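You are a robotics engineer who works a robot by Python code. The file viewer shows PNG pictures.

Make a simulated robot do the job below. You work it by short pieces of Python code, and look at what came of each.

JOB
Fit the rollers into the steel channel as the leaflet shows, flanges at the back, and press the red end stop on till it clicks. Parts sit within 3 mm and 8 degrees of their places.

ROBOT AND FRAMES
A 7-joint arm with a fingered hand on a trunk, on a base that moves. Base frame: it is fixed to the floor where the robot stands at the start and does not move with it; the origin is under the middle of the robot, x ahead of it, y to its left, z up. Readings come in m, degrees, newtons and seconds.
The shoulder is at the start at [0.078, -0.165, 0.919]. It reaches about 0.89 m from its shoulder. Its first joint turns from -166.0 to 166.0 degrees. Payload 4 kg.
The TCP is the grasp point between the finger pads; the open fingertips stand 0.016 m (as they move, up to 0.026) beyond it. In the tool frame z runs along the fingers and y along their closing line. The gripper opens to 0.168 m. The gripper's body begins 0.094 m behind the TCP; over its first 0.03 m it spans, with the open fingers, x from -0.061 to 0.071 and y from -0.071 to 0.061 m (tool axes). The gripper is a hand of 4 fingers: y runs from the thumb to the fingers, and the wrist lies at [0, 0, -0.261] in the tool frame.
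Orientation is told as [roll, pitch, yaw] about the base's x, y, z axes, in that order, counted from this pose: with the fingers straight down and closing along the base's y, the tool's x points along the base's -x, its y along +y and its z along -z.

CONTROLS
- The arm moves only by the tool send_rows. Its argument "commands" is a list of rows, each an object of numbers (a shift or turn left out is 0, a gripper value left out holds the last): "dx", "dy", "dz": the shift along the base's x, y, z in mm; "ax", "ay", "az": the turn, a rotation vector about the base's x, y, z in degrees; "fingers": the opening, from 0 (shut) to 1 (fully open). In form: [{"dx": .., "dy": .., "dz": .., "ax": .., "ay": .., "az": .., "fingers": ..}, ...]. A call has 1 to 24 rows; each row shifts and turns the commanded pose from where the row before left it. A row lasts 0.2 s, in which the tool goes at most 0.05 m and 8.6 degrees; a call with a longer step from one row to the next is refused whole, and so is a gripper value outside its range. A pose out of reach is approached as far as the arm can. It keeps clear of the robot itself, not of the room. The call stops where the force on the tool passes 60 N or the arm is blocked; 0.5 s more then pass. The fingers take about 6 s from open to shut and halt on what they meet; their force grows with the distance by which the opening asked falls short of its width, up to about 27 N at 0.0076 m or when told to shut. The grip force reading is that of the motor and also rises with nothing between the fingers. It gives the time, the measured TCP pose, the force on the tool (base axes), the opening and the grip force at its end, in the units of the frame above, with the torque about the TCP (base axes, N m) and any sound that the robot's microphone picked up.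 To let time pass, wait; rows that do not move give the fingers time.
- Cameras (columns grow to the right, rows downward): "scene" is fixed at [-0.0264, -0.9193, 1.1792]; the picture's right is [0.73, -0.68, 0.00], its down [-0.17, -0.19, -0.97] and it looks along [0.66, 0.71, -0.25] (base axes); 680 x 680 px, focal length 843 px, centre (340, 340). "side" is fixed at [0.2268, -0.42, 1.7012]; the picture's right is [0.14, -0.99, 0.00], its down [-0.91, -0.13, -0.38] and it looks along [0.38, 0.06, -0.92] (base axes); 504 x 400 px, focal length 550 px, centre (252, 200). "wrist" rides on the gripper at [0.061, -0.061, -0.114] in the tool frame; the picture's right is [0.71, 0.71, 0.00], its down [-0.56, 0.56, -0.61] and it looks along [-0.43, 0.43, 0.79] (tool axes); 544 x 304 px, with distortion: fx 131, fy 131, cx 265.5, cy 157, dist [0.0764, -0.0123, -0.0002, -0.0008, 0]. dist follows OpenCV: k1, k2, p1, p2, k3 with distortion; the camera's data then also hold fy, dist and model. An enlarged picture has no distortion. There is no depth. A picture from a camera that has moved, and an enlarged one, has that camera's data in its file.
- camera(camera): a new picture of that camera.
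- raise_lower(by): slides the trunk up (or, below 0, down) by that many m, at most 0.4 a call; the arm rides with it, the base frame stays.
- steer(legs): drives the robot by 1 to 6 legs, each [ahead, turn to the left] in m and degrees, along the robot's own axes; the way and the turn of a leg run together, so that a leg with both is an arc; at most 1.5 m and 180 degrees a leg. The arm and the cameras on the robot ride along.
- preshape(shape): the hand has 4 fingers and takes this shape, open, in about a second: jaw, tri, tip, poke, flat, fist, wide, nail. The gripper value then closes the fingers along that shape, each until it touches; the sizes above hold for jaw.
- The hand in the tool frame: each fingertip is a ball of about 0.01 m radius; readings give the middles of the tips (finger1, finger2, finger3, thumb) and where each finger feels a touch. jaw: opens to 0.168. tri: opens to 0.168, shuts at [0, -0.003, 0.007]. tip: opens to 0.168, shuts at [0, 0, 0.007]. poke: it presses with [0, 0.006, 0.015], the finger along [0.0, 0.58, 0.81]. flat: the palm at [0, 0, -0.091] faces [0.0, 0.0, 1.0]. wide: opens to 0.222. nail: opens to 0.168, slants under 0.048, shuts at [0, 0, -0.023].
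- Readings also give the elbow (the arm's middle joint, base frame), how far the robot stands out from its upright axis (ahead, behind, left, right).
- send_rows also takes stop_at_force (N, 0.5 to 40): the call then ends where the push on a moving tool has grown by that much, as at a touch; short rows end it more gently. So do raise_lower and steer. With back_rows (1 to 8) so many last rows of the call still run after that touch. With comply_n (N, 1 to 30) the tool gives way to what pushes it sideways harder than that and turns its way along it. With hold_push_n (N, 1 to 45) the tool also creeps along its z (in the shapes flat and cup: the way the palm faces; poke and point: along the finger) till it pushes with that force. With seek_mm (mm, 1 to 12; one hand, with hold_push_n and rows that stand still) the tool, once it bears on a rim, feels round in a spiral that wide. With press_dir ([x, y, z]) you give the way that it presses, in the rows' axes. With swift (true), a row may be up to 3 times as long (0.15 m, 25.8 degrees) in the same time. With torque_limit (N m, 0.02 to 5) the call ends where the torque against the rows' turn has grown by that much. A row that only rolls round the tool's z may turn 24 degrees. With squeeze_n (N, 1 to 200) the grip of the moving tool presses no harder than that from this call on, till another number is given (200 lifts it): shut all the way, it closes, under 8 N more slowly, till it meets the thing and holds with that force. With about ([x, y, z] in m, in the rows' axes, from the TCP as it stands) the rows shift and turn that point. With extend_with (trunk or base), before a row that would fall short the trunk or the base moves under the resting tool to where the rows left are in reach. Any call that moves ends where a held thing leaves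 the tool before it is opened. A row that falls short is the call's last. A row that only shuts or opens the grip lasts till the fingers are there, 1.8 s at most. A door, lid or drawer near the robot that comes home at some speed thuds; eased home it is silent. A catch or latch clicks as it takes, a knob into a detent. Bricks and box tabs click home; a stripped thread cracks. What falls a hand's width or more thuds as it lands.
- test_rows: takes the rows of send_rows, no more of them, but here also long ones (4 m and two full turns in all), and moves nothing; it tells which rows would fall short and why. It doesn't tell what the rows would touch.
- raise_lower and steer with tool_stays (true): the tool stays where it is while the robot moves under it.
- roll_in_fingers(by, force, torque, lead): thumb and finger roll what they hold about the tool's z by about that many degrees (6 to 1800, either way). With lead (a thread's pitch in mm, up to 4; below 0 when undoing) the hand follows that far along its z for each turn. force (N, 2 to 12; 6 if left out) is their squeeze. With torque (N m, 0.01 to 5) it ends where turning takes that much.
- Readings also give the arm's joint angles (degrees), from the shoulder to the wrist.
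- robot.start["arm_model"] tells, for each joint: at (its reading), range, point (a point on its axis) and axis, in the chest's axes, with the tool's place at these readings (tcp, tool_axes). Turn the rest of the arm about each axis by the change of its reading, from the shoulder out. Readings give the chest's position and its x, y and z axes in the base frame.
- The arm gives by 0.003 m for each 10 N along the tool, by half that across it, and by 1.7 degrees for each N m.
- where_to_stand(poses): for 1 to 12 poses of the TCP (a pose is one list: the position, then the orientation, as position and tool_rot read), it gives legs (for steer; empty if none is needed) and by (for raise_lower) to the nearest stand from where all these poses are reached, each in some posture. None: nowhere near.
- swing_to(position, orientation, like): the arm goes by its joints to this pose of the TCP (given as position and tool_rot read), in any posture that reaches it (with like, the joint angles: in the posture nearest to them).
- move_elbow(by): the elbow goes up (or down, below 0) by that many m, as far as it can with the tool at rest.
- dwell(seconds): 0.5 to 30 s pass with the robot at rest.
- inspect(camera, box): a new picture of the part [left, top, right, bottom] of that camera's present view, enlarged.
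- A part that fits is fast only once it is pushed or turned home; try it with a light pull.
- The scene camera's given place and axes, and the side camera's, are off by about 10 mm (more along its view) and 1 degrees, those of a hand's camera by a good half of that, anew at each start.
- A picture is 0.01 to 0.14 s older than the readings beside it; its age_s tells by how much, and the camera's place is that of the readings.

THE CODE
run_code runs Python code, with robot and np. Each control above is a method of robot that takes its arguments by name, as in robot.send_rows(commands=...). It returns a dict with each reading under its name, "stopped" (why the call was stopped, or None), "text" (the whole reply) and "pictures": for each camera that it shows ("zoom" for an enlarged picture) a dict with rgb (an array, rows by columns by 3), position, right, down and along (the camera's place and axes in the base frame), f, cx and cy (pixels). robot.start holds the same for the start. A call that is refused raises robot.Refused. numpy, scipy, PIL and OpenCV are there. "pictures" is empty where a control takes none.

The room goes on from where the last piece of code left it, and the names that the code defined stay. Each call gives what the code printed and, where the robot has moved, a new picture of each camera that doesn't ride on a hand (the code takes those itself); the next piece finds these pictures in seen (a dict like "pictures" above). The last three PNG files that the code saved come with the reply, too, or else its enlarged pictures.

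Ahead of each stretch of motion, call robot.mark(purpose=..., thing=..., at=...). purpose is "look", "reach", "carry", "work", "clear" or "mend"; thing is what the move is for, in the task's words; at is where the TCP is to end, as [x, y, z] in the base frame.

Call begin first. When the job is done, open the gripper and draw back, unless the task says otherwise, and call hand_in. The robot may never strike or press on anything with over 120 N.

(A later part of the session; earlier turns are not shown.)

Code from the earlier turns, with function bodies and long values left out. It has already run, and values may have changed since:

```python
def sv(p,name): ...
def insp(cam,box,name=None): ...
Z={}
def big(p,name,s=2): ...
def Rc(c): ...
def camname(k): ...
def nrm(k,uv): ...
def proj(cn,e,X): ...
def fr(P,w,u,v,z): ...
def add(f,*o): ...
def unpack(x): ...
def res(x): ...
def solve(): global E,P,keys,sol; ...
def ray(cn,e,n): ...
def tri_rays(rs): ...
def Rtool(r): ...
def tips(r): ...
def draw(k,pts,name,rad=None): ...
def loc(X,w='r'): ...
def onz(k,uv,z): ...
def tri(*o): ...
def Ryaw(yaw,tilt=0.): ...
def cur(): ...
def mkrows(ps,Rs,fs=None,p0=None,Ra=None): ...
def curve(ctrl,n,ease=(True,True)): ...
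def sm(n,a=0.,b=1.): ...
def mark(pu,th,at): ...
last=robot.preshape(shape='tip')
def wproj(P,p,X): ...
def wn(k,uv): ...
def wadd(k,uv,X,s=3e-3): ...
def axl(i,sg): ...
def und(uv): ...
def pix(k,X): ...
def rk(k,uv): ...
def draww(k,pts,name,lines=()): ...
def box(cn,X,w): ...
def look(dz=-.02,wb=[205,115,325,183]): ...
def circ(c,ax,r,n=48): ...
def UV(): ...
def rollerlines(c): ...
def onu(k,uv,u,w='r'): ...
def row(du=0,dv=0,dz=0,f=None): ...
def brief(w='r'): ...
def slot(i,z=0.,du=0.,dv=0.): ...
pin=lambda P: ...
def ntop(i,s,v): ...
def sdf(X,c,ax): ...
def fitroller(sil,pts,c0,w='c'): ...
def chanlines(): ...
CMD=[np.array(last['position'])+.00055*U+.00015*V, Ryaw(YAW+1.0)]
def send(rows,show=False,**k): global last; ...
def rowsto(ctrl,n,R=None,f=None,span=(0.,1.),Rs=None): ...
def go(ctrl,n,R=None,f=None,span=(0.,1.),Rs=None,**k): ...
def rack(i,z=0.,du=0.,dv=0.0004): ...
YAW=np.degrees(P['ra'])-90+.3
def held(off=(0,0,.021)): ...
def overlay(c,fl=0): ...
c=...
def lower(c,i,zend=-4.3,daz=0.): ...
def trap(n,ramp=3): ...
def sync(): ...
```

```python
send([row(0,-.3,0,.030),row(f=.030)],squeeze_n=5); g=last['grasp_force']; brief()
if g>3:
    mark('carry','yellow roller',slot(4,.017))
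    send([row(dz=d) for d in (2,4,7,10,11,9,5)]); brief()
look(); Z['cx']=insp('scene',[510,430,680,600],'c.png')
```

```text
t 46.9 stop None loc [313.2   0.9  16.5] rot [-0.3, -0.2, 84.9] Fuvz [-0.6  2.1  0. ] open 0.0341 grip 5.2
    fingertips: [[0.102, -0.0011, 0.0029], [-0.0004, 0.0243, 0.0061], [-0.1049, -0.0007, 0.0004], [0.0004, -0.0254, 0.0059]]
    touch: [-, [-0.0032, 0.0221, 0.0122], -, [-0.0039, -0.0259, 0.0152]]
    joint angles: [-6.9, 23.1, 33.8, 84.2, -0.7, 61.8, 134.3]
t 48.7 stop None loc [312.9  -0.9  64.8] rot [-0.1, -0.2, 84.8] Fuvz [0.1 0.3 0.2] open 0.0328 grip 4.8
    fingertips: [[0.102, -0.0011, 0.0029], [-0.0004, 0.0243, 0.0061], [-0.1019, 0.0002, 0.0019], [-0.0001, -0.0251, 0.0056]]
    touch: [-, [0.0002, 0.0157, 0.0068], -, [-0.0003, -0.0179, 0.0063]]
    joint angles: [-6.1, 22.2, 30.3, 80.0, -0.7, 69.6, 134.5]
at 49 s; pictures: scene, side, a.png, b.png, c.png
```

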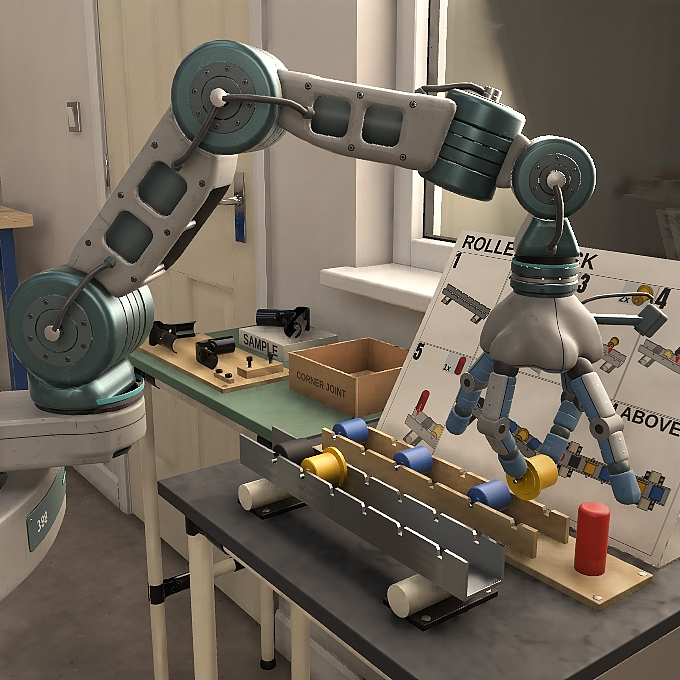

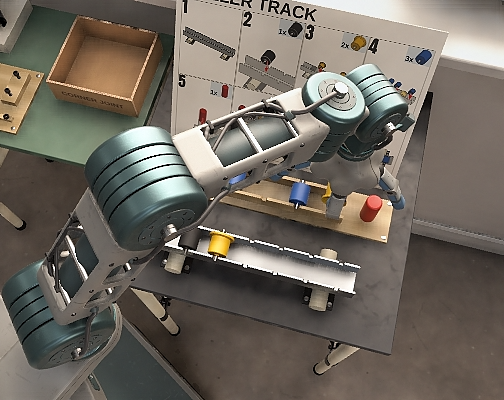

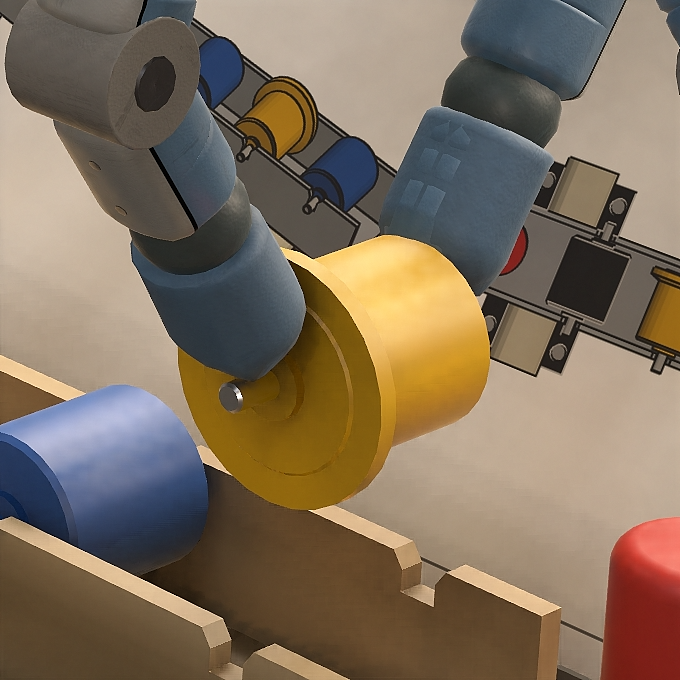

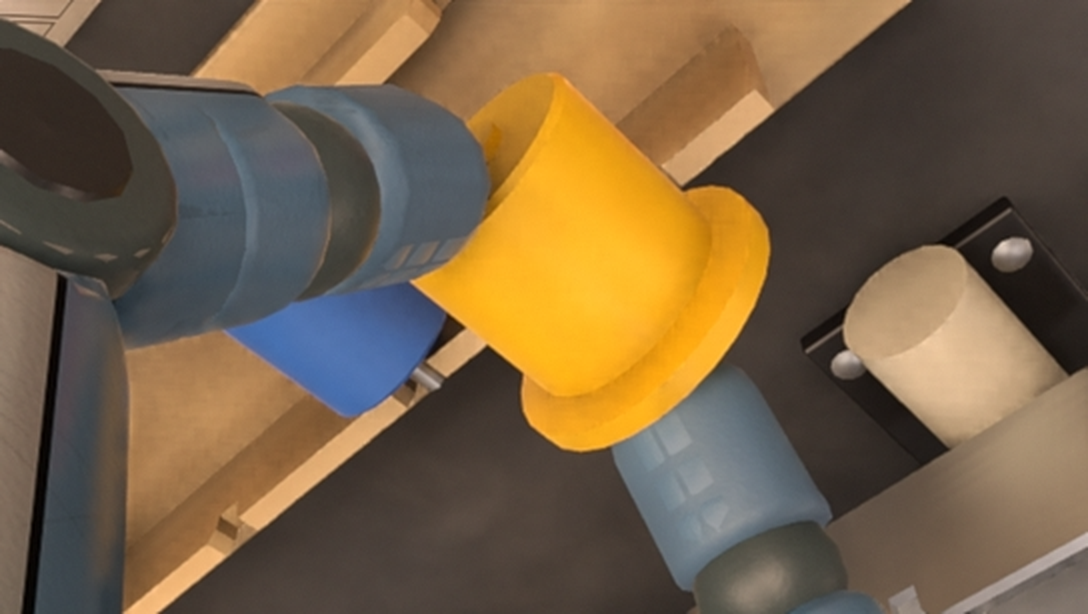

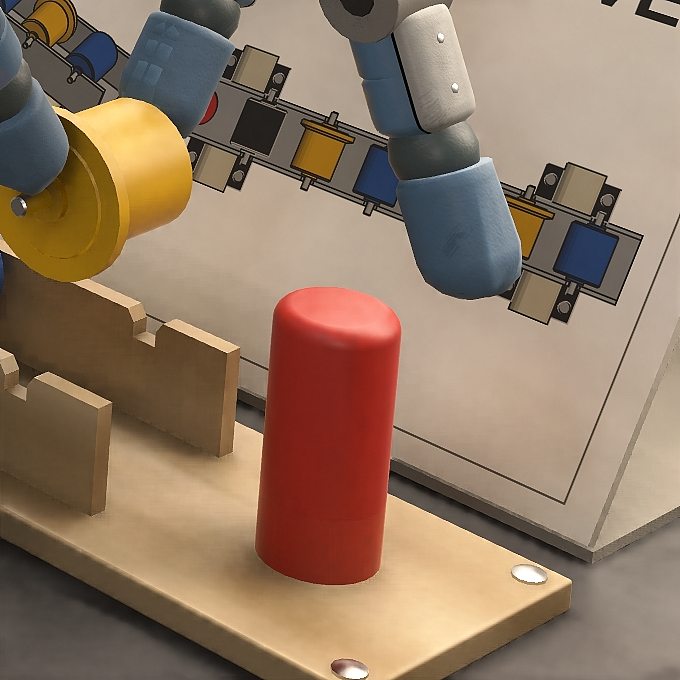

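```python
sync()
go([rack(5,.10,0,-.015),slot(4,.08),slot(4,.0465,0,.001)],24,Rs=[Ryaw(YAW-179.8+179.8*s) for s in trap(24)]); brief('c'); look(wb=[205,100,335,173])
Z['s']=insp('side',box('side',slot(4,.02),84)); big(Z['s'],'c.png')
c=held((0,-.001,.021)); print(loc(c,'c'),loc(slot(4),'c')); overlay(c,1)
```

```text
t 54.6 stop None loc [273.9   1.3  47.5] rot [-0.2, 0.1, -95.7] Fuvz [ 0.4  0.7 -0.1] open 0.0312 grip 4.5
    fingertips: [[0.102, -0.0011, 0.0029], [-0.0002, 0.0228, 0.0054], [-0.1019, 0.0002, 0.0019], [-0.0007, -0.0262, 0.007]]
    touch: [-, [0.0005, 0.0152, 0.0059], -, [0.0005, -0.0178, 0.0069]]
    joint angles: [21.5, -5.0, 5.5, 112.3, 0.2, 62.3, -46.3]
[273.8912   0.1914  26.4839] [273.7669   0.       0.    ]
at 55 s; pictures: scene, side, c.png, b.png, a.png
```

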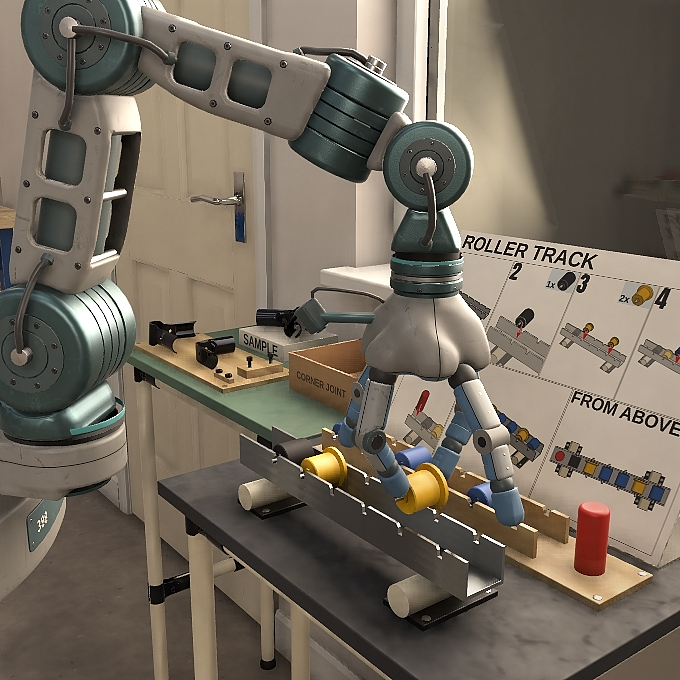

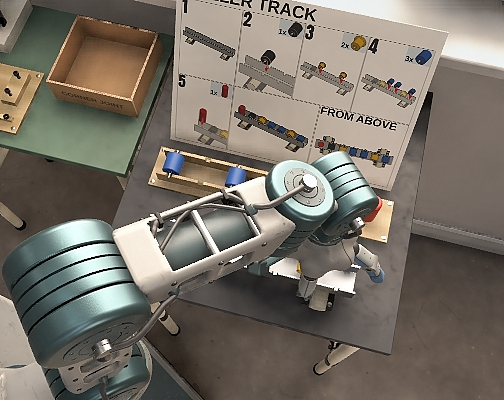

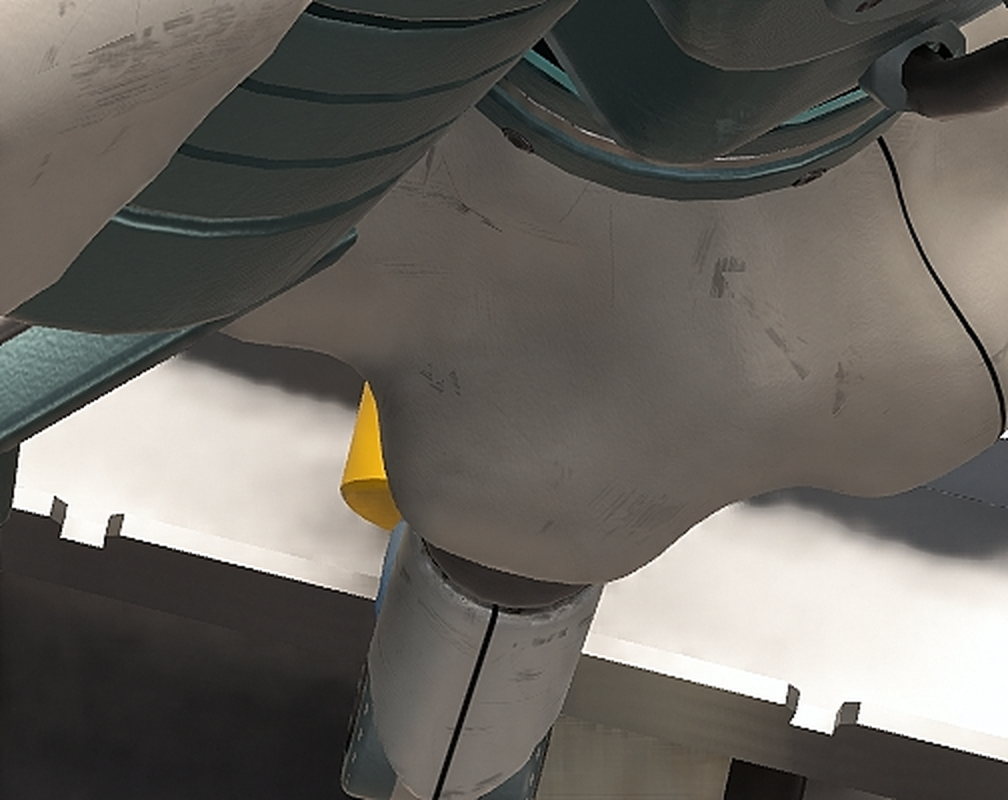

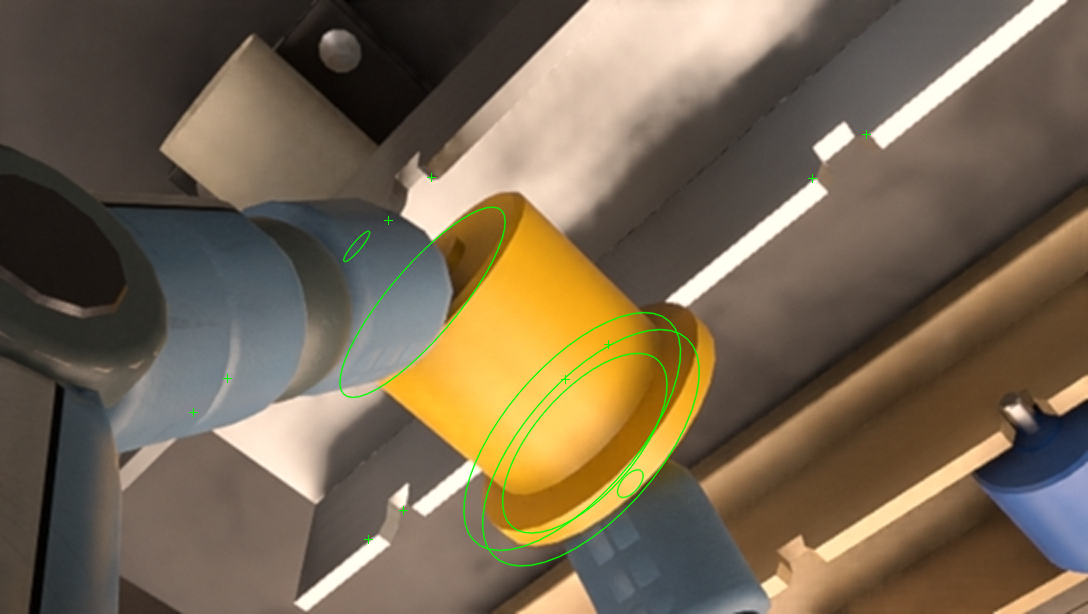

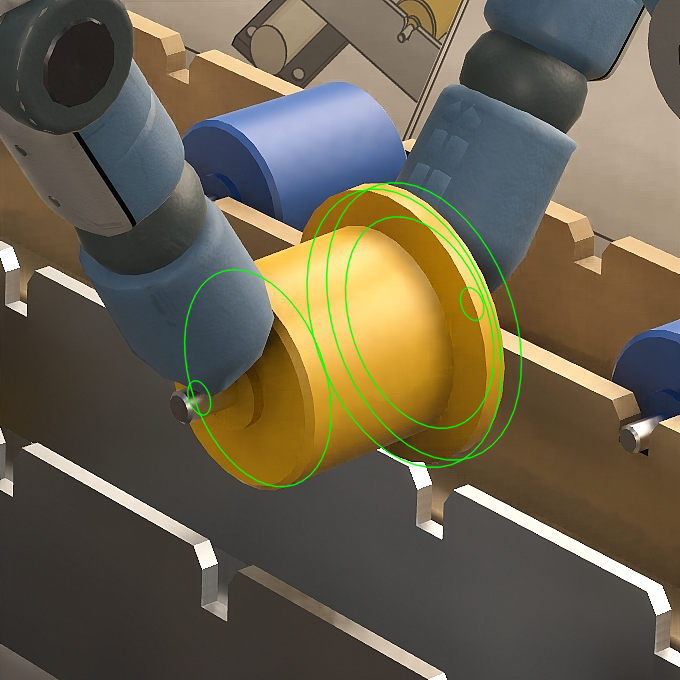

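```python
c=fitroller([('c',u) for u in [(280,250),(350,463),(265,490)]]+[('s',u) for u in [(366,383),(344,470),(375,524)]]+[('w',u) for u in [(510,191),(580,250),(630,301),(400,403),(465,456)]],[('c',(180,408),-1)],held())
```

```text
roller [270.9   0.   24.9] ang [0.8 2.4] res [ 0.2  0.1 -0.2 -0.3 -0.3  0.1 -0.6  0.   0.1 -0.2 -0.5  0.   0.2  0.4
  0.1  0.2]
at 55 s; pictures: none, as the robot has not moved
```

```python
def lower(c,i,zend=-4.0,daz=0.):
    off=c-np.array(last['position'])
    d=loc(slot(i),'c')-loc(c,'c'); dz=8.5-loc(c,'c')[2]
    assert np.abs(d[:2]).max()<5
    rows=[row(.8*d[0]*l,.8*d[1]*l,dz*w) for l,w in zip([.35,.4,.25,0],[.15,.3,.3,.25])]
    for r in rows: r['az']=daz/4
    send(rows,stop_at_force=3); brief('c')
    if not last['stopped']:
        q=loc(np.array(last['position'])+off,'c'); d=loc(slot(i),'c')-q; dz=zend-q[2]; print('residual',d)
        send([row(.7*d[0]*l,.7*d[1]*l,dz*w) for l,w in zip([.7,.3,0,0,0],[.15,.25,.27,.2,.13])],stop_at_force=3); brief('c')
    look(wb=[205,100,335,173])
lower(c,4,-5)
```

```text
t 55.9 stop None loc [276.    1.7  31.3] rot [-0.1, 0.1, -95.7] Fuvz [-0.8  0.8 -0.4] open 0.0312 grip 4.4
    fingertips: [[0.1027, 0.0001, 0.0027], [-0.0002, 0.0228, 0.0054], [-0.1031, 0.0003, 0.0019], [-0.0007, -0.0262, 0.007]]
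    touch: [-, [-0.0001, 0.0159, 0.0059], -, [-0.0001, -0.0179, 0.0064]]
    joint angles: [21.6, -5.0, 7.2, 113.6, 0.2, 59.2, -46.4]
residual [ 0.7734 -0.4156 -8.7448]
t 57.4 stop None loc [277.3   0.9  16.8] rot [-0.2, 0.1, -95.7] Fuvz [-0.2  0.1 -0.2] open 0.0312 grip 5.3
    fingertips: [[0.1027, 0.0001, 0.0027], [-0.0002, 0.0228, 0.0054], [-0.1031, 0.0003, 0.0019], [-0.0007, -0.0262, 0.007]]
    touch: [-, [-0.0002, 0.0156, 0.0054], -, [0.0, -0.0177, 0.0066]]
    joint angles: [21.7, -5.0, 8.6, 114.9, 0.2, 56.6, -46.5]
at 57 s; pictures: scene, side, a.png, b.png
```

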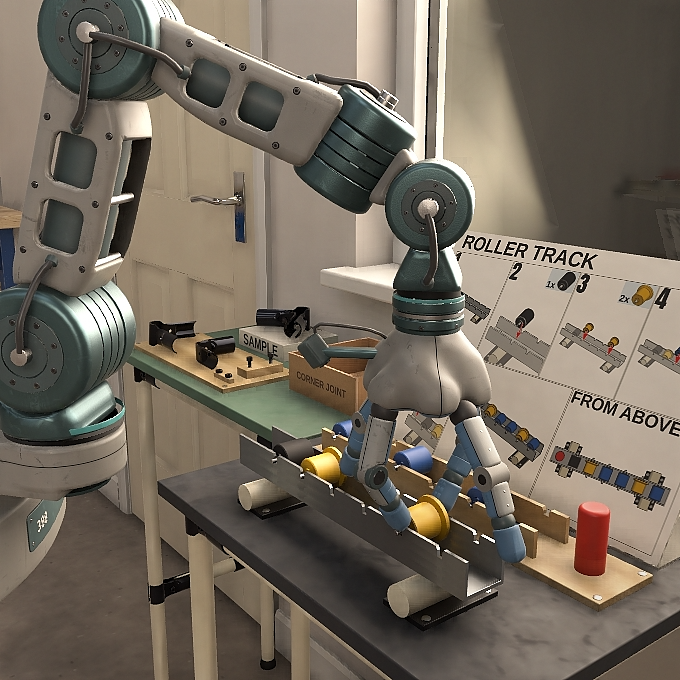

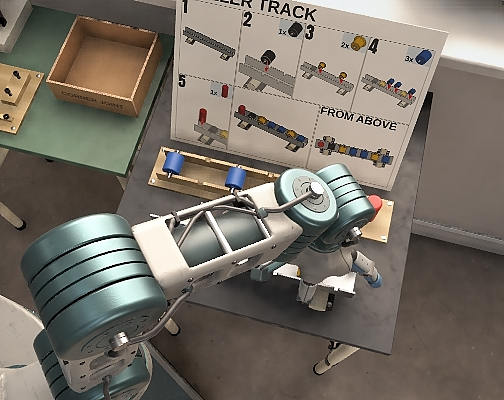

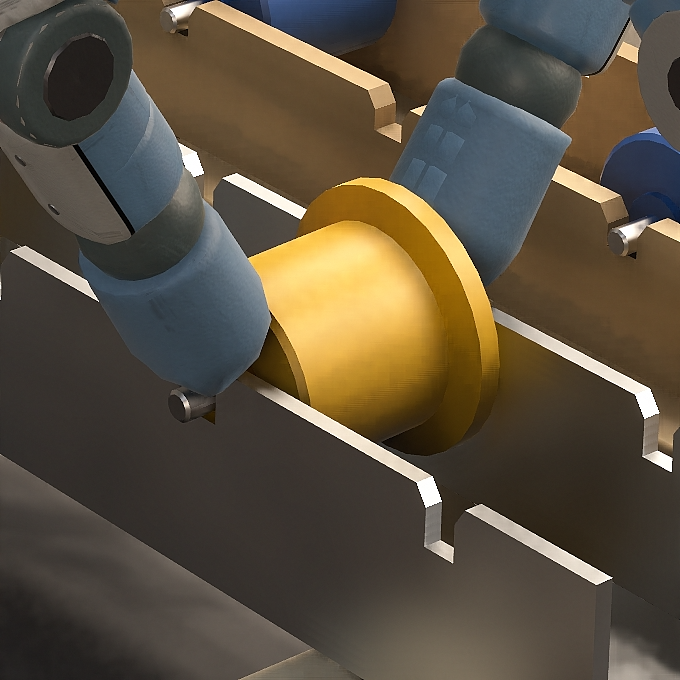

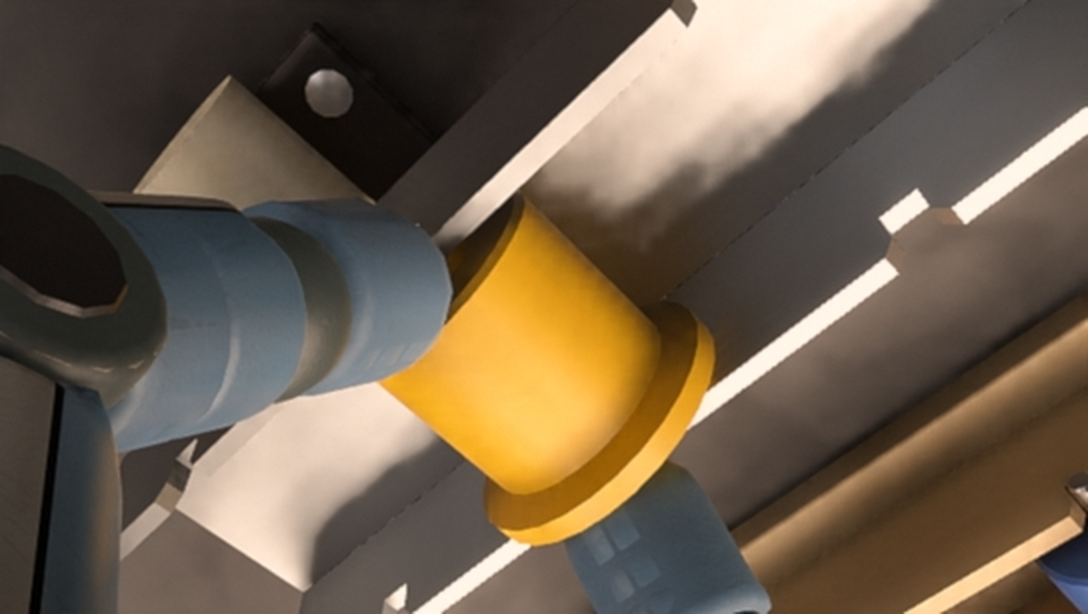

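```python
mark('clear','yellow roller',slot(4,.045))
send([row(f=.042)]); sync()
mark('reach','blue roller',rack(2,.017))
go([CMD[0]+[0,0,.06],rack(2,.11),rack(2,.0175,-.0005)],15,Ryaw(YAW)); brief(); print(loc(rack(2,.0172))); look()
Z['cx']=insp('scene',box('scene',slot(4),114),'c.png')
```

```text
t 62.1 stop None loc [137.1   0.7  18.2] rot [-0.2, 0.4, -95.3] Fuvz [0.5 0.3 0.3] open 0.0439 grip 0.0
    fingertips: [[0.1237, -0.0001, -0.0121], [0.0001, 0.0298, 0.0058], [-0.125, -0.0003, -0.0131], [0.0007, -0.0303, 0.0061]]
    joint angles: [1.2, -9.8, 14.5, 113.7, -0.5, 52.0, -21.0]
[139.7077   0.4     17.2   ]
at 62 s; pictures: scene, side, a.png, b.png, c.png
```

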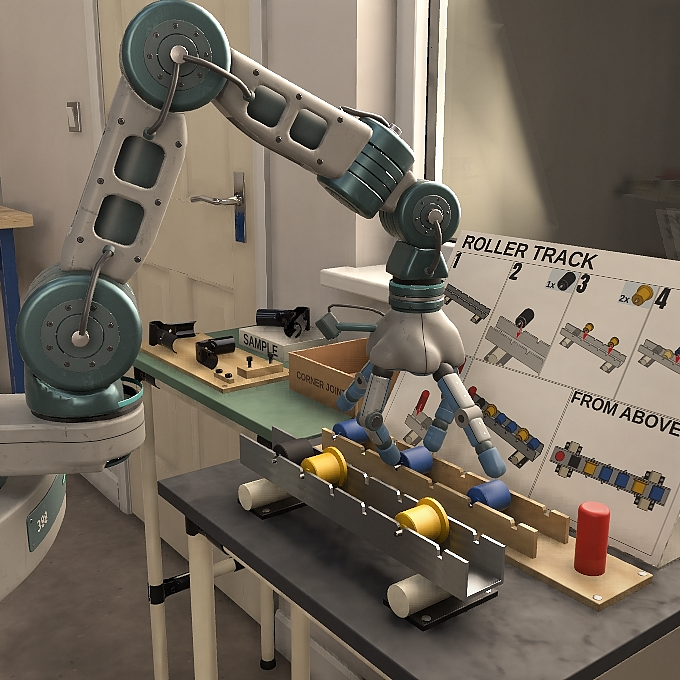

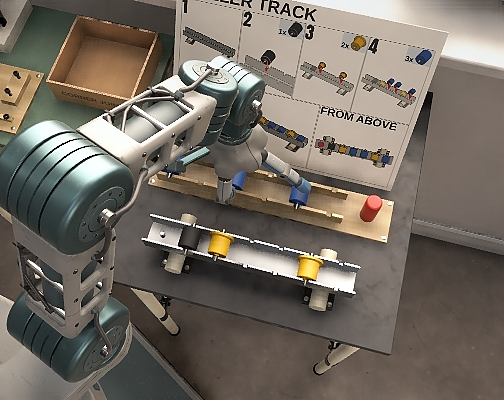

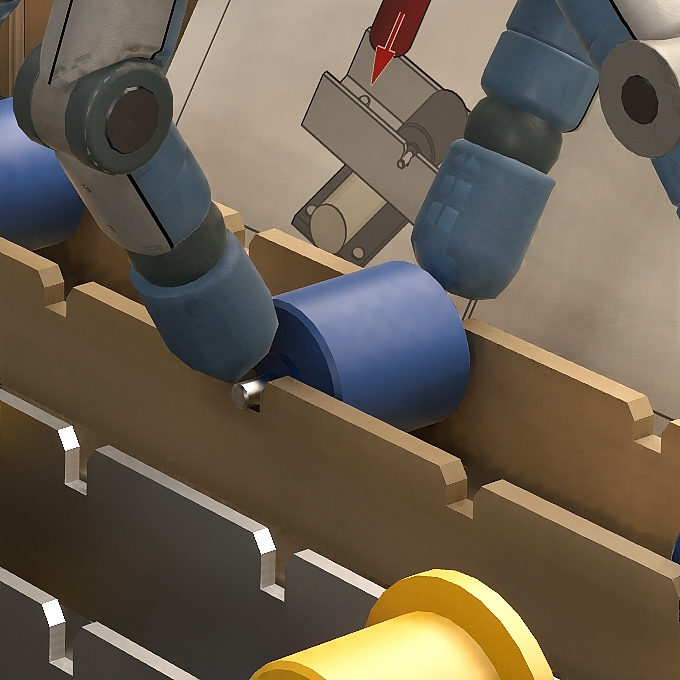

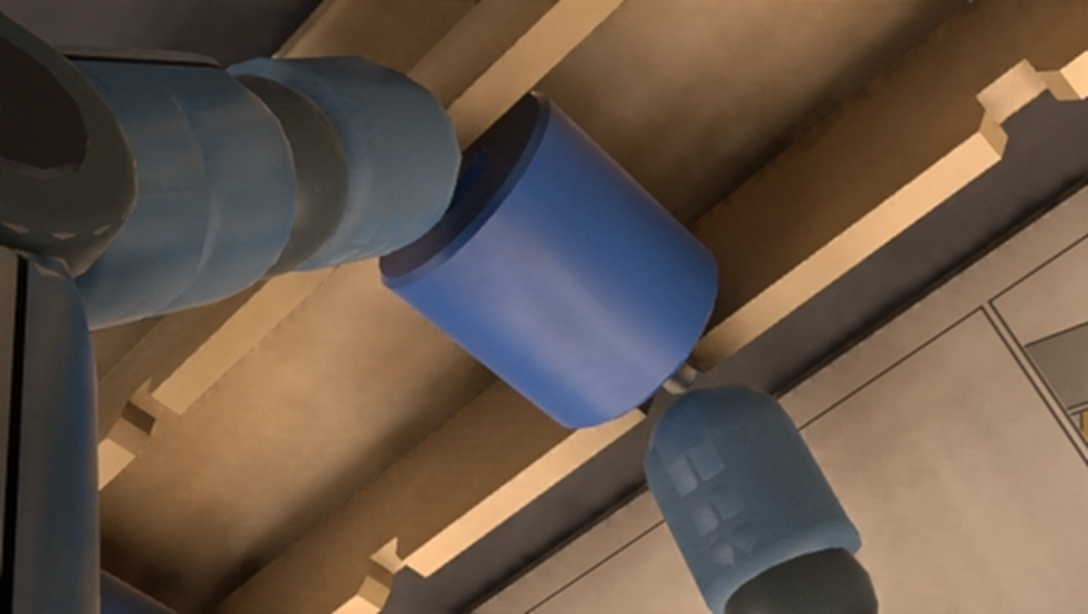

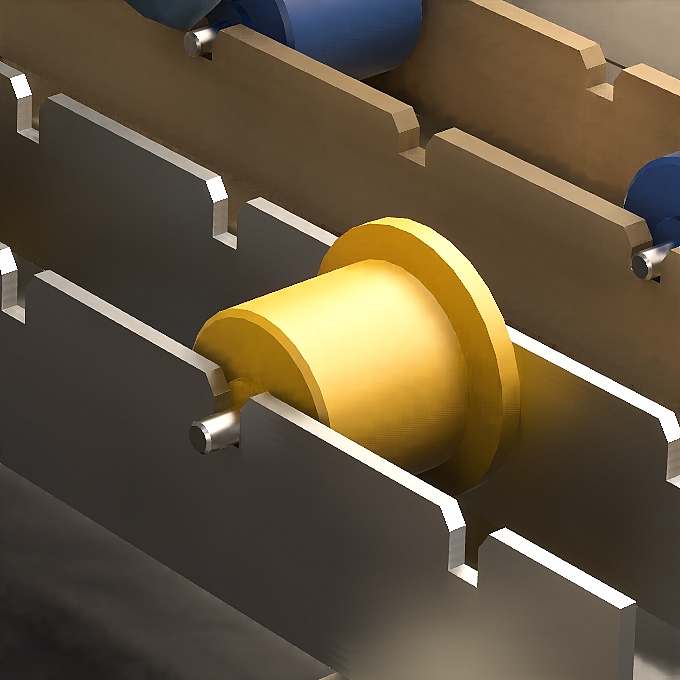

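```python
def pinch(i,sq=4,du=0.,z=.0171):
    d=loc(rack(i,z,du,0.0))-loc(last['position'])
    send([row(.8*d[0],.6*d[1],d[2]),row(f=.030)],squeeze_n=sq); brief()
    assert last['grasp_force']>.6*sq and .029<last['opening']<.038
def carry(j,n=14,R=None,du=.0005,z=.043):
    sync(); mark('carry','blue roller',slot(j,.017))
    go([CMD[0]+[0,0,.045],CMD[0]+[0,0,.095],slot(j,.08,du),slot(j,z,du,.0005)],n,R,span=(.25,.9)); brief('c'); look(wb=[205,100,335,173])
    Z['s']=insp('side',box('side',slot(j,.02),84)); big(Z['s'],'c.png')
    c=held(); print(loc(c,'c'),loc(slot(j),'c')); overlay(c)
pinch(2); carry(2)
```

```text
t 63.6 stop None loc [140.4   1.2  17.6] rot [-0.1, 0.4, -95.3] Fuvz [ 0.5 -0.7  0. ] open 0.0345 grip 4.2
    fingertips: [[0.1168, -0.0002, -0.0072], [0.0002, 0.0262, 0.0056], [-0.115, -0.0003, -0.0046], [-0.0008, -0.025, 0.0054]]
    touch: [-, [0.0019, 0.0232, 0.0131], -, [-0.0019, -0.0223, 0.0123]]
    joint angles: [1.4, -9.8, 14.7, 113.7, -0.5, 51.8, -21.3]
t 66.7 stop None loc [174.1  -1.5  43.3] rot [-0.2, 0.3, -95.3] Fuvz [ 0.  -0.4  0.6] open 0.0345 grip 4.4
    fingertips: [[0.108, 0.0006, 0.0], [0.0004, 0.0251, 0.0062], [-0.1062, 0.0007, -0.0005], [-0.0003, -0.024, 0.0056]]
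    touch: [-, [-0.0001, 0.0173, 0.0061], -, [0.0, -0.0167, 0.0064]]
    joint angles: [16.2, -10.7, -8.4, 128.7, -0.3, 59.9, -35.2]
[173.997   -1.6072  22.2806] [174.0922  -0.       0.    ]
at 67 s; pictures: scene, side, c.png, b.png, a.png
```

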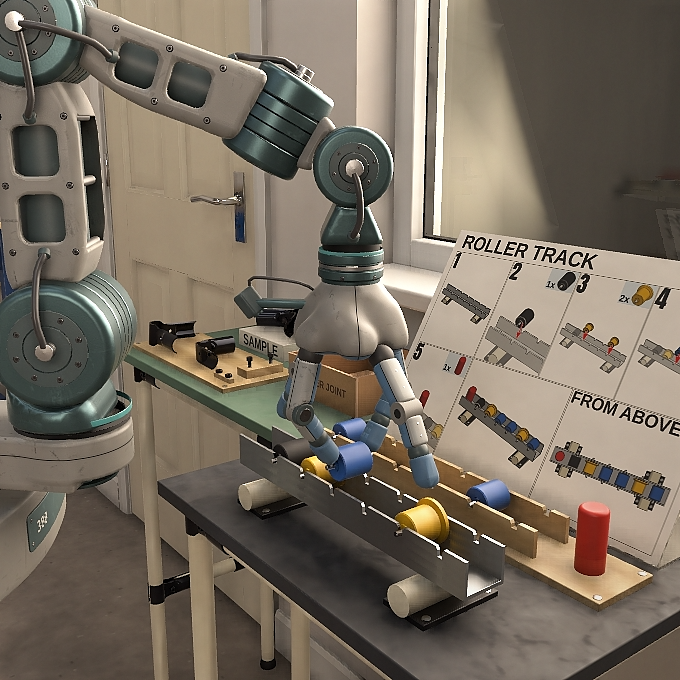

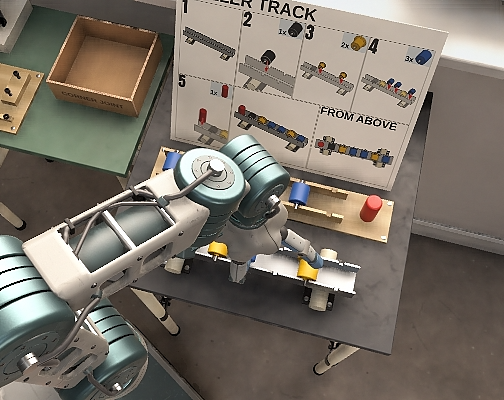

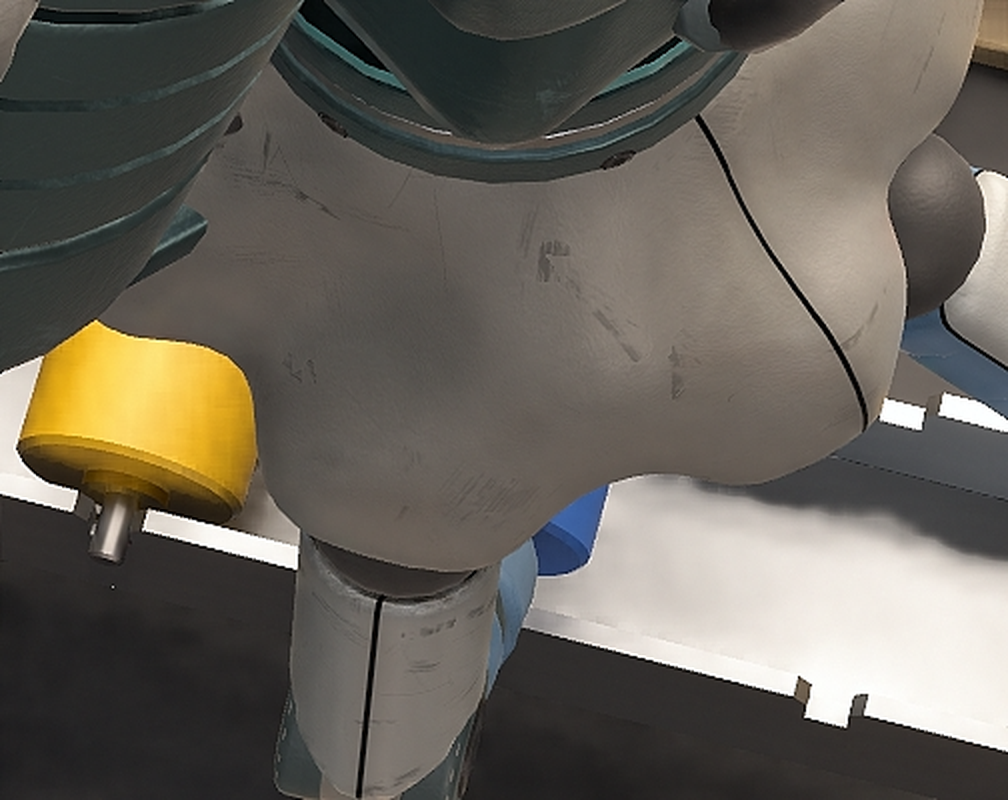

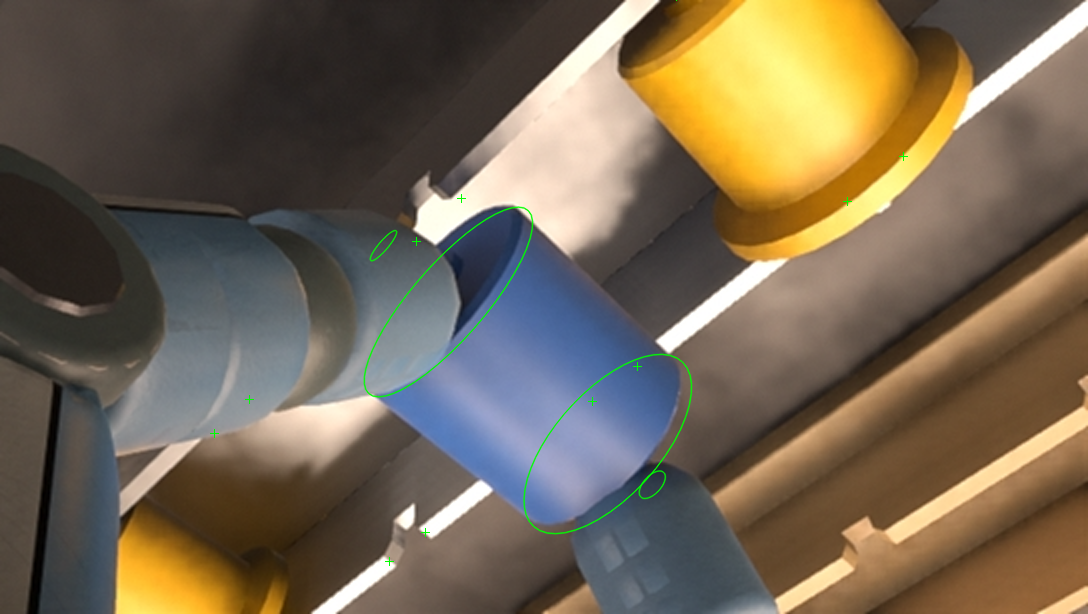

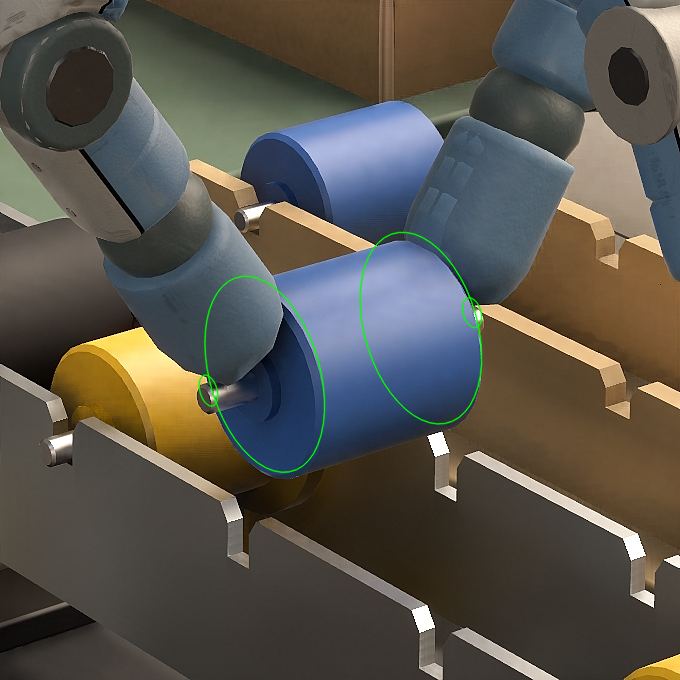

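```python
c=fitroller([('c',u) for u in [(330,258),(380,452),(285,478),(481,370)]]+[('s',u) for u in [(607,490),(590,555),(555,575)]],[('c',(205,398),-1)],held())
lower(c,2,-3.0)
```

```text
roller [173.3  -1.3  20.8] ang [0.6 0.3] res [ 0.   0.2 -0.2 -0.   0.1  0.2 -0.3  0.   0.1  0.2  0.1  0. ]
t 67.9 stop None loc [175.9   1.   29.7] rot [-0.1, 0.3, -95.3] Fuvz [ 0.  -0.5 -0.9] open 0.0345 grip 4.3
    fingertips: [[0.108, 0.0006, 0.0], [0.0004, 0.0251, 0.0062], [-0.1062, 0.0007, -0.0005], [-0.0003, -0.024, 0.0056]]
    touch: [-, [0.0003, 0.0171, 0.0059], -, [0.0003, -0.0164, 0.0063]]
    joint angles: [16.2, -10.6, -6.7, 129.8, -0.2, 57.1, -35.3]
residual [-0.9847 -1.1651 -7.1601]
t 69.2 stop None loc [175.   -0.9  20.4] rot [-0.2, 0.3, -95.3] Fuvz [0.3 0.4 0.4] open 0.0345 grip 3.8
    fingertips: [[0.108, 0.0006, 0.0], [0.0004, 0.0251, 0.0062], [-0.1062, 0.0007, -0.0005], [-0.0003, -0.024, 0.0056]]
    touch: [-, [-0.0004, 0.0182, 0.006], -, [-0.0003, -0.0169, 0.0058]]
    joint angles: [16.2, -10.7, -6.0, 131.2, -0.2, 55.0, -35.3]
at 69 s; pictures: scene, side, a.png, b.png
```

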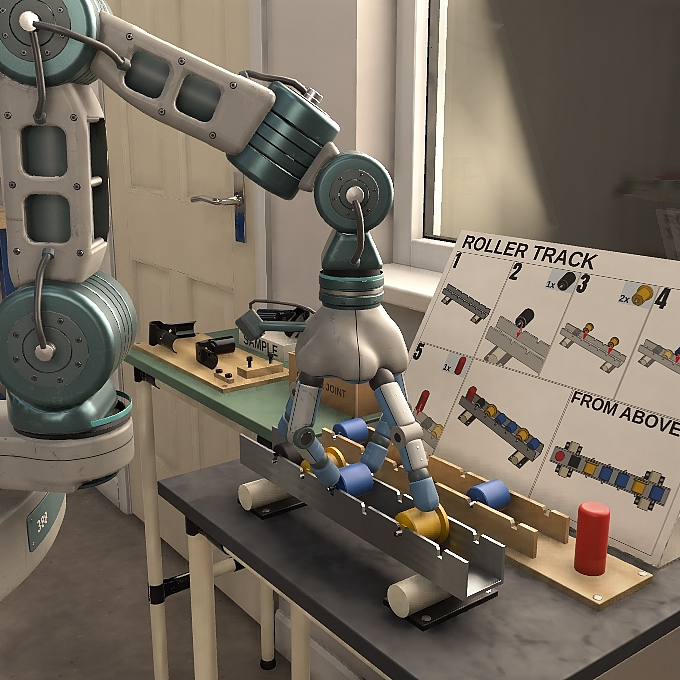

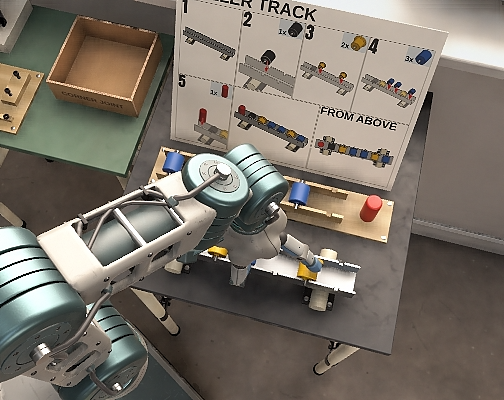

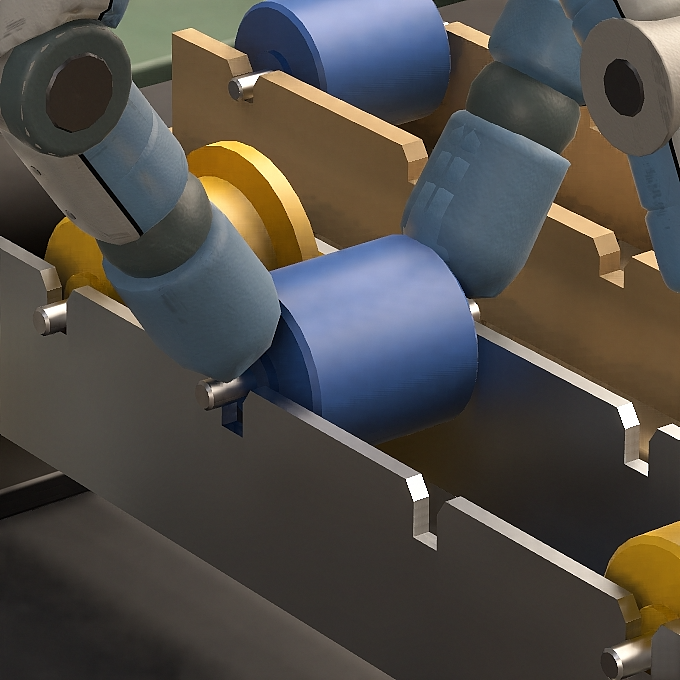

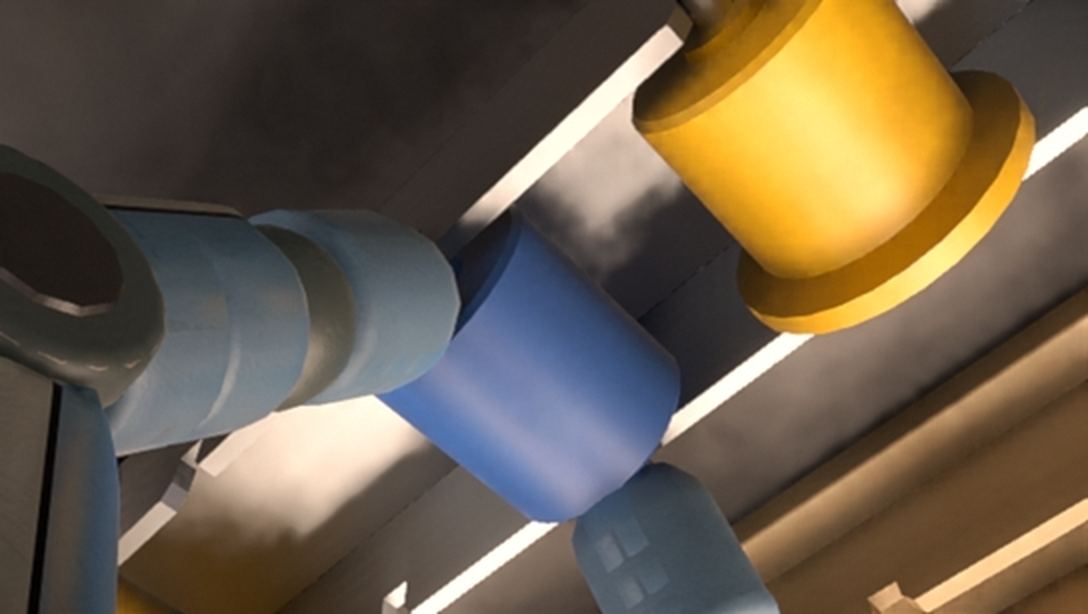

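```python
mark('clear','blue roller',slot(2,.045))
send([row(dz=-1.6),row(f=.042)]); sync()
mark('reach','blue roller',rack(0,.017))
go([CMD[0]+[0,0,.06],rack(0,.11),rack(0,.0175,.0005)],14,Ryaw(YAW)); brief(); print(loc(rack(0,.0172))); look()
Z['cx']=insp('scene',box('scene',slot(2),114),'c.png')
```

```text
t 73.3 stop None loc [25.3  2.6 16.9] rot [-0.1, 0.0, -95.4] Fuvz [-0.  -0.6  0. ] open 0.0445 grip 0.1
    fingertips: [[0.1239, 0.0004, -0.0129], [-0.0002, 0.0306, 0.0063], [-0.1238, -0.0001, -0.0131], [-0.0002, -0.0312, 0.006]]
    joint angles: [-8.9, -14.1, 8.4, 122.0, 0.0, 49.7, -6.9]
[24.2895  0.4    17.2   ]
at 73 s; pictures: scene, side, a.png, b.png, c.png
```

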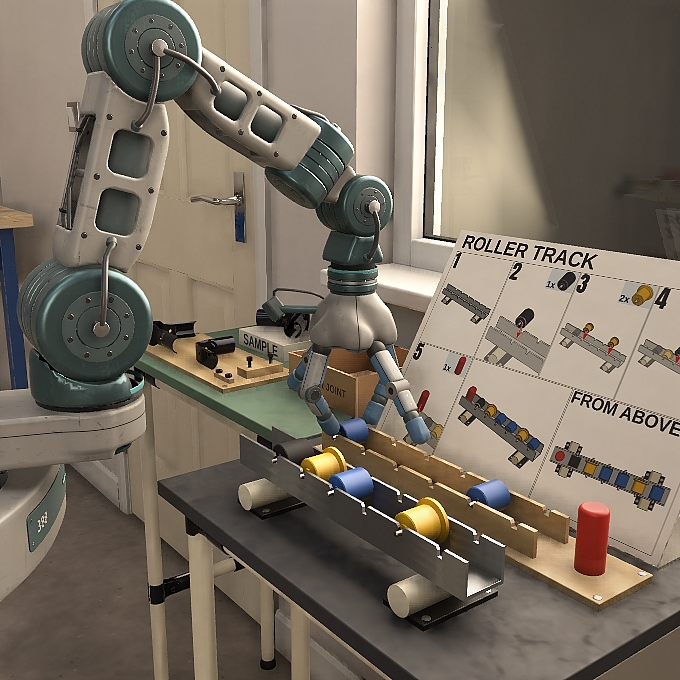

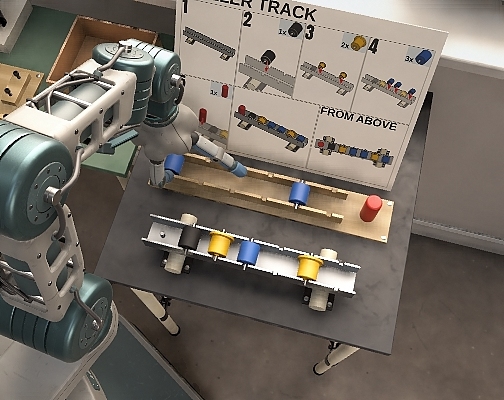

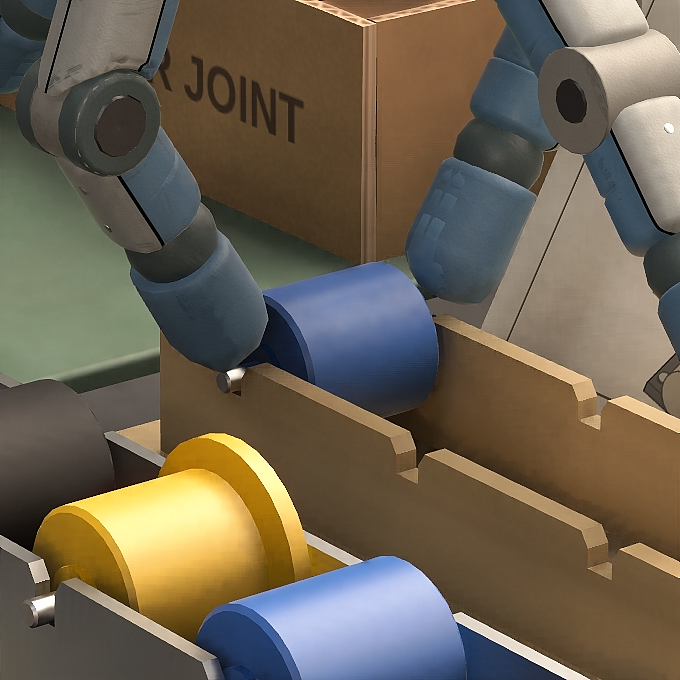

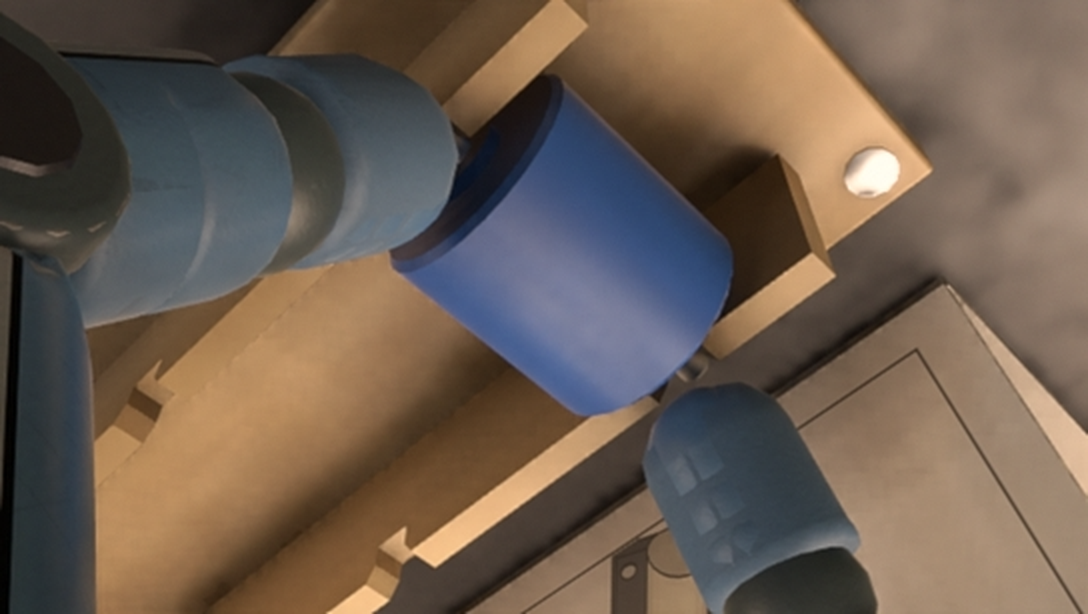

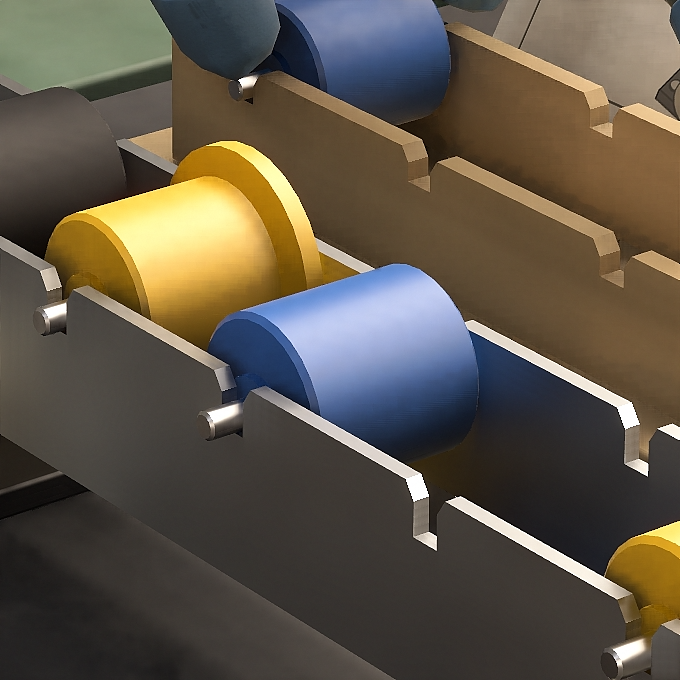

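```python
pinch(0); carry(3,15)
```

```text
t 74.4 stop None loc [23.5 -0.9 16.8] rot [0.0, 0.1, -95.3] Fuvz [-0.8  1.7  0.2] open 0.0316 grip 3.5
    fingertips: [[0.1226, 0.0006, -0.0114], [-0.0003, 0.0252, 0.0075], [-0.1209, 0.0001, -0.0106], [0.0, -0.025, 0.0072]]
    touch: [-, [0.0034, 0.0223, 0.012], -, [0.0013, -0.0189, 0.0096]]
    joint angles: [-9.0, -14.2, 8.0, 122.5, -0.1, 49.5, -6.7]
t 77.7 stop None loc [223.    1.1  44.8] rot [-0.1, 0.2, -95.3] Fuvz [-0.2  0.3 -0.4] open 0.0312 grip 3.8
    fingertips: [[0.1073, 0.0001, 0.0009], [-0.0003, 0.0252, 0.0075], [-0.1138, 0.0005, -0.004], [-0.0002, -0.0253, 0.0058]]
    touch: [-, [0.0002, 0.017, 0.008], -, [0.0004, -0.0177, 0.0059]]
    joint angles: [19.5, -8.5, -1.6, 121.0, -0.1, 60.7, -40.9]
[222.9182   1.0321  23.7804] [223.9296   0.       0.    ]
at 78 s; pictures: scene, side, c.png, b.png, a.png
```

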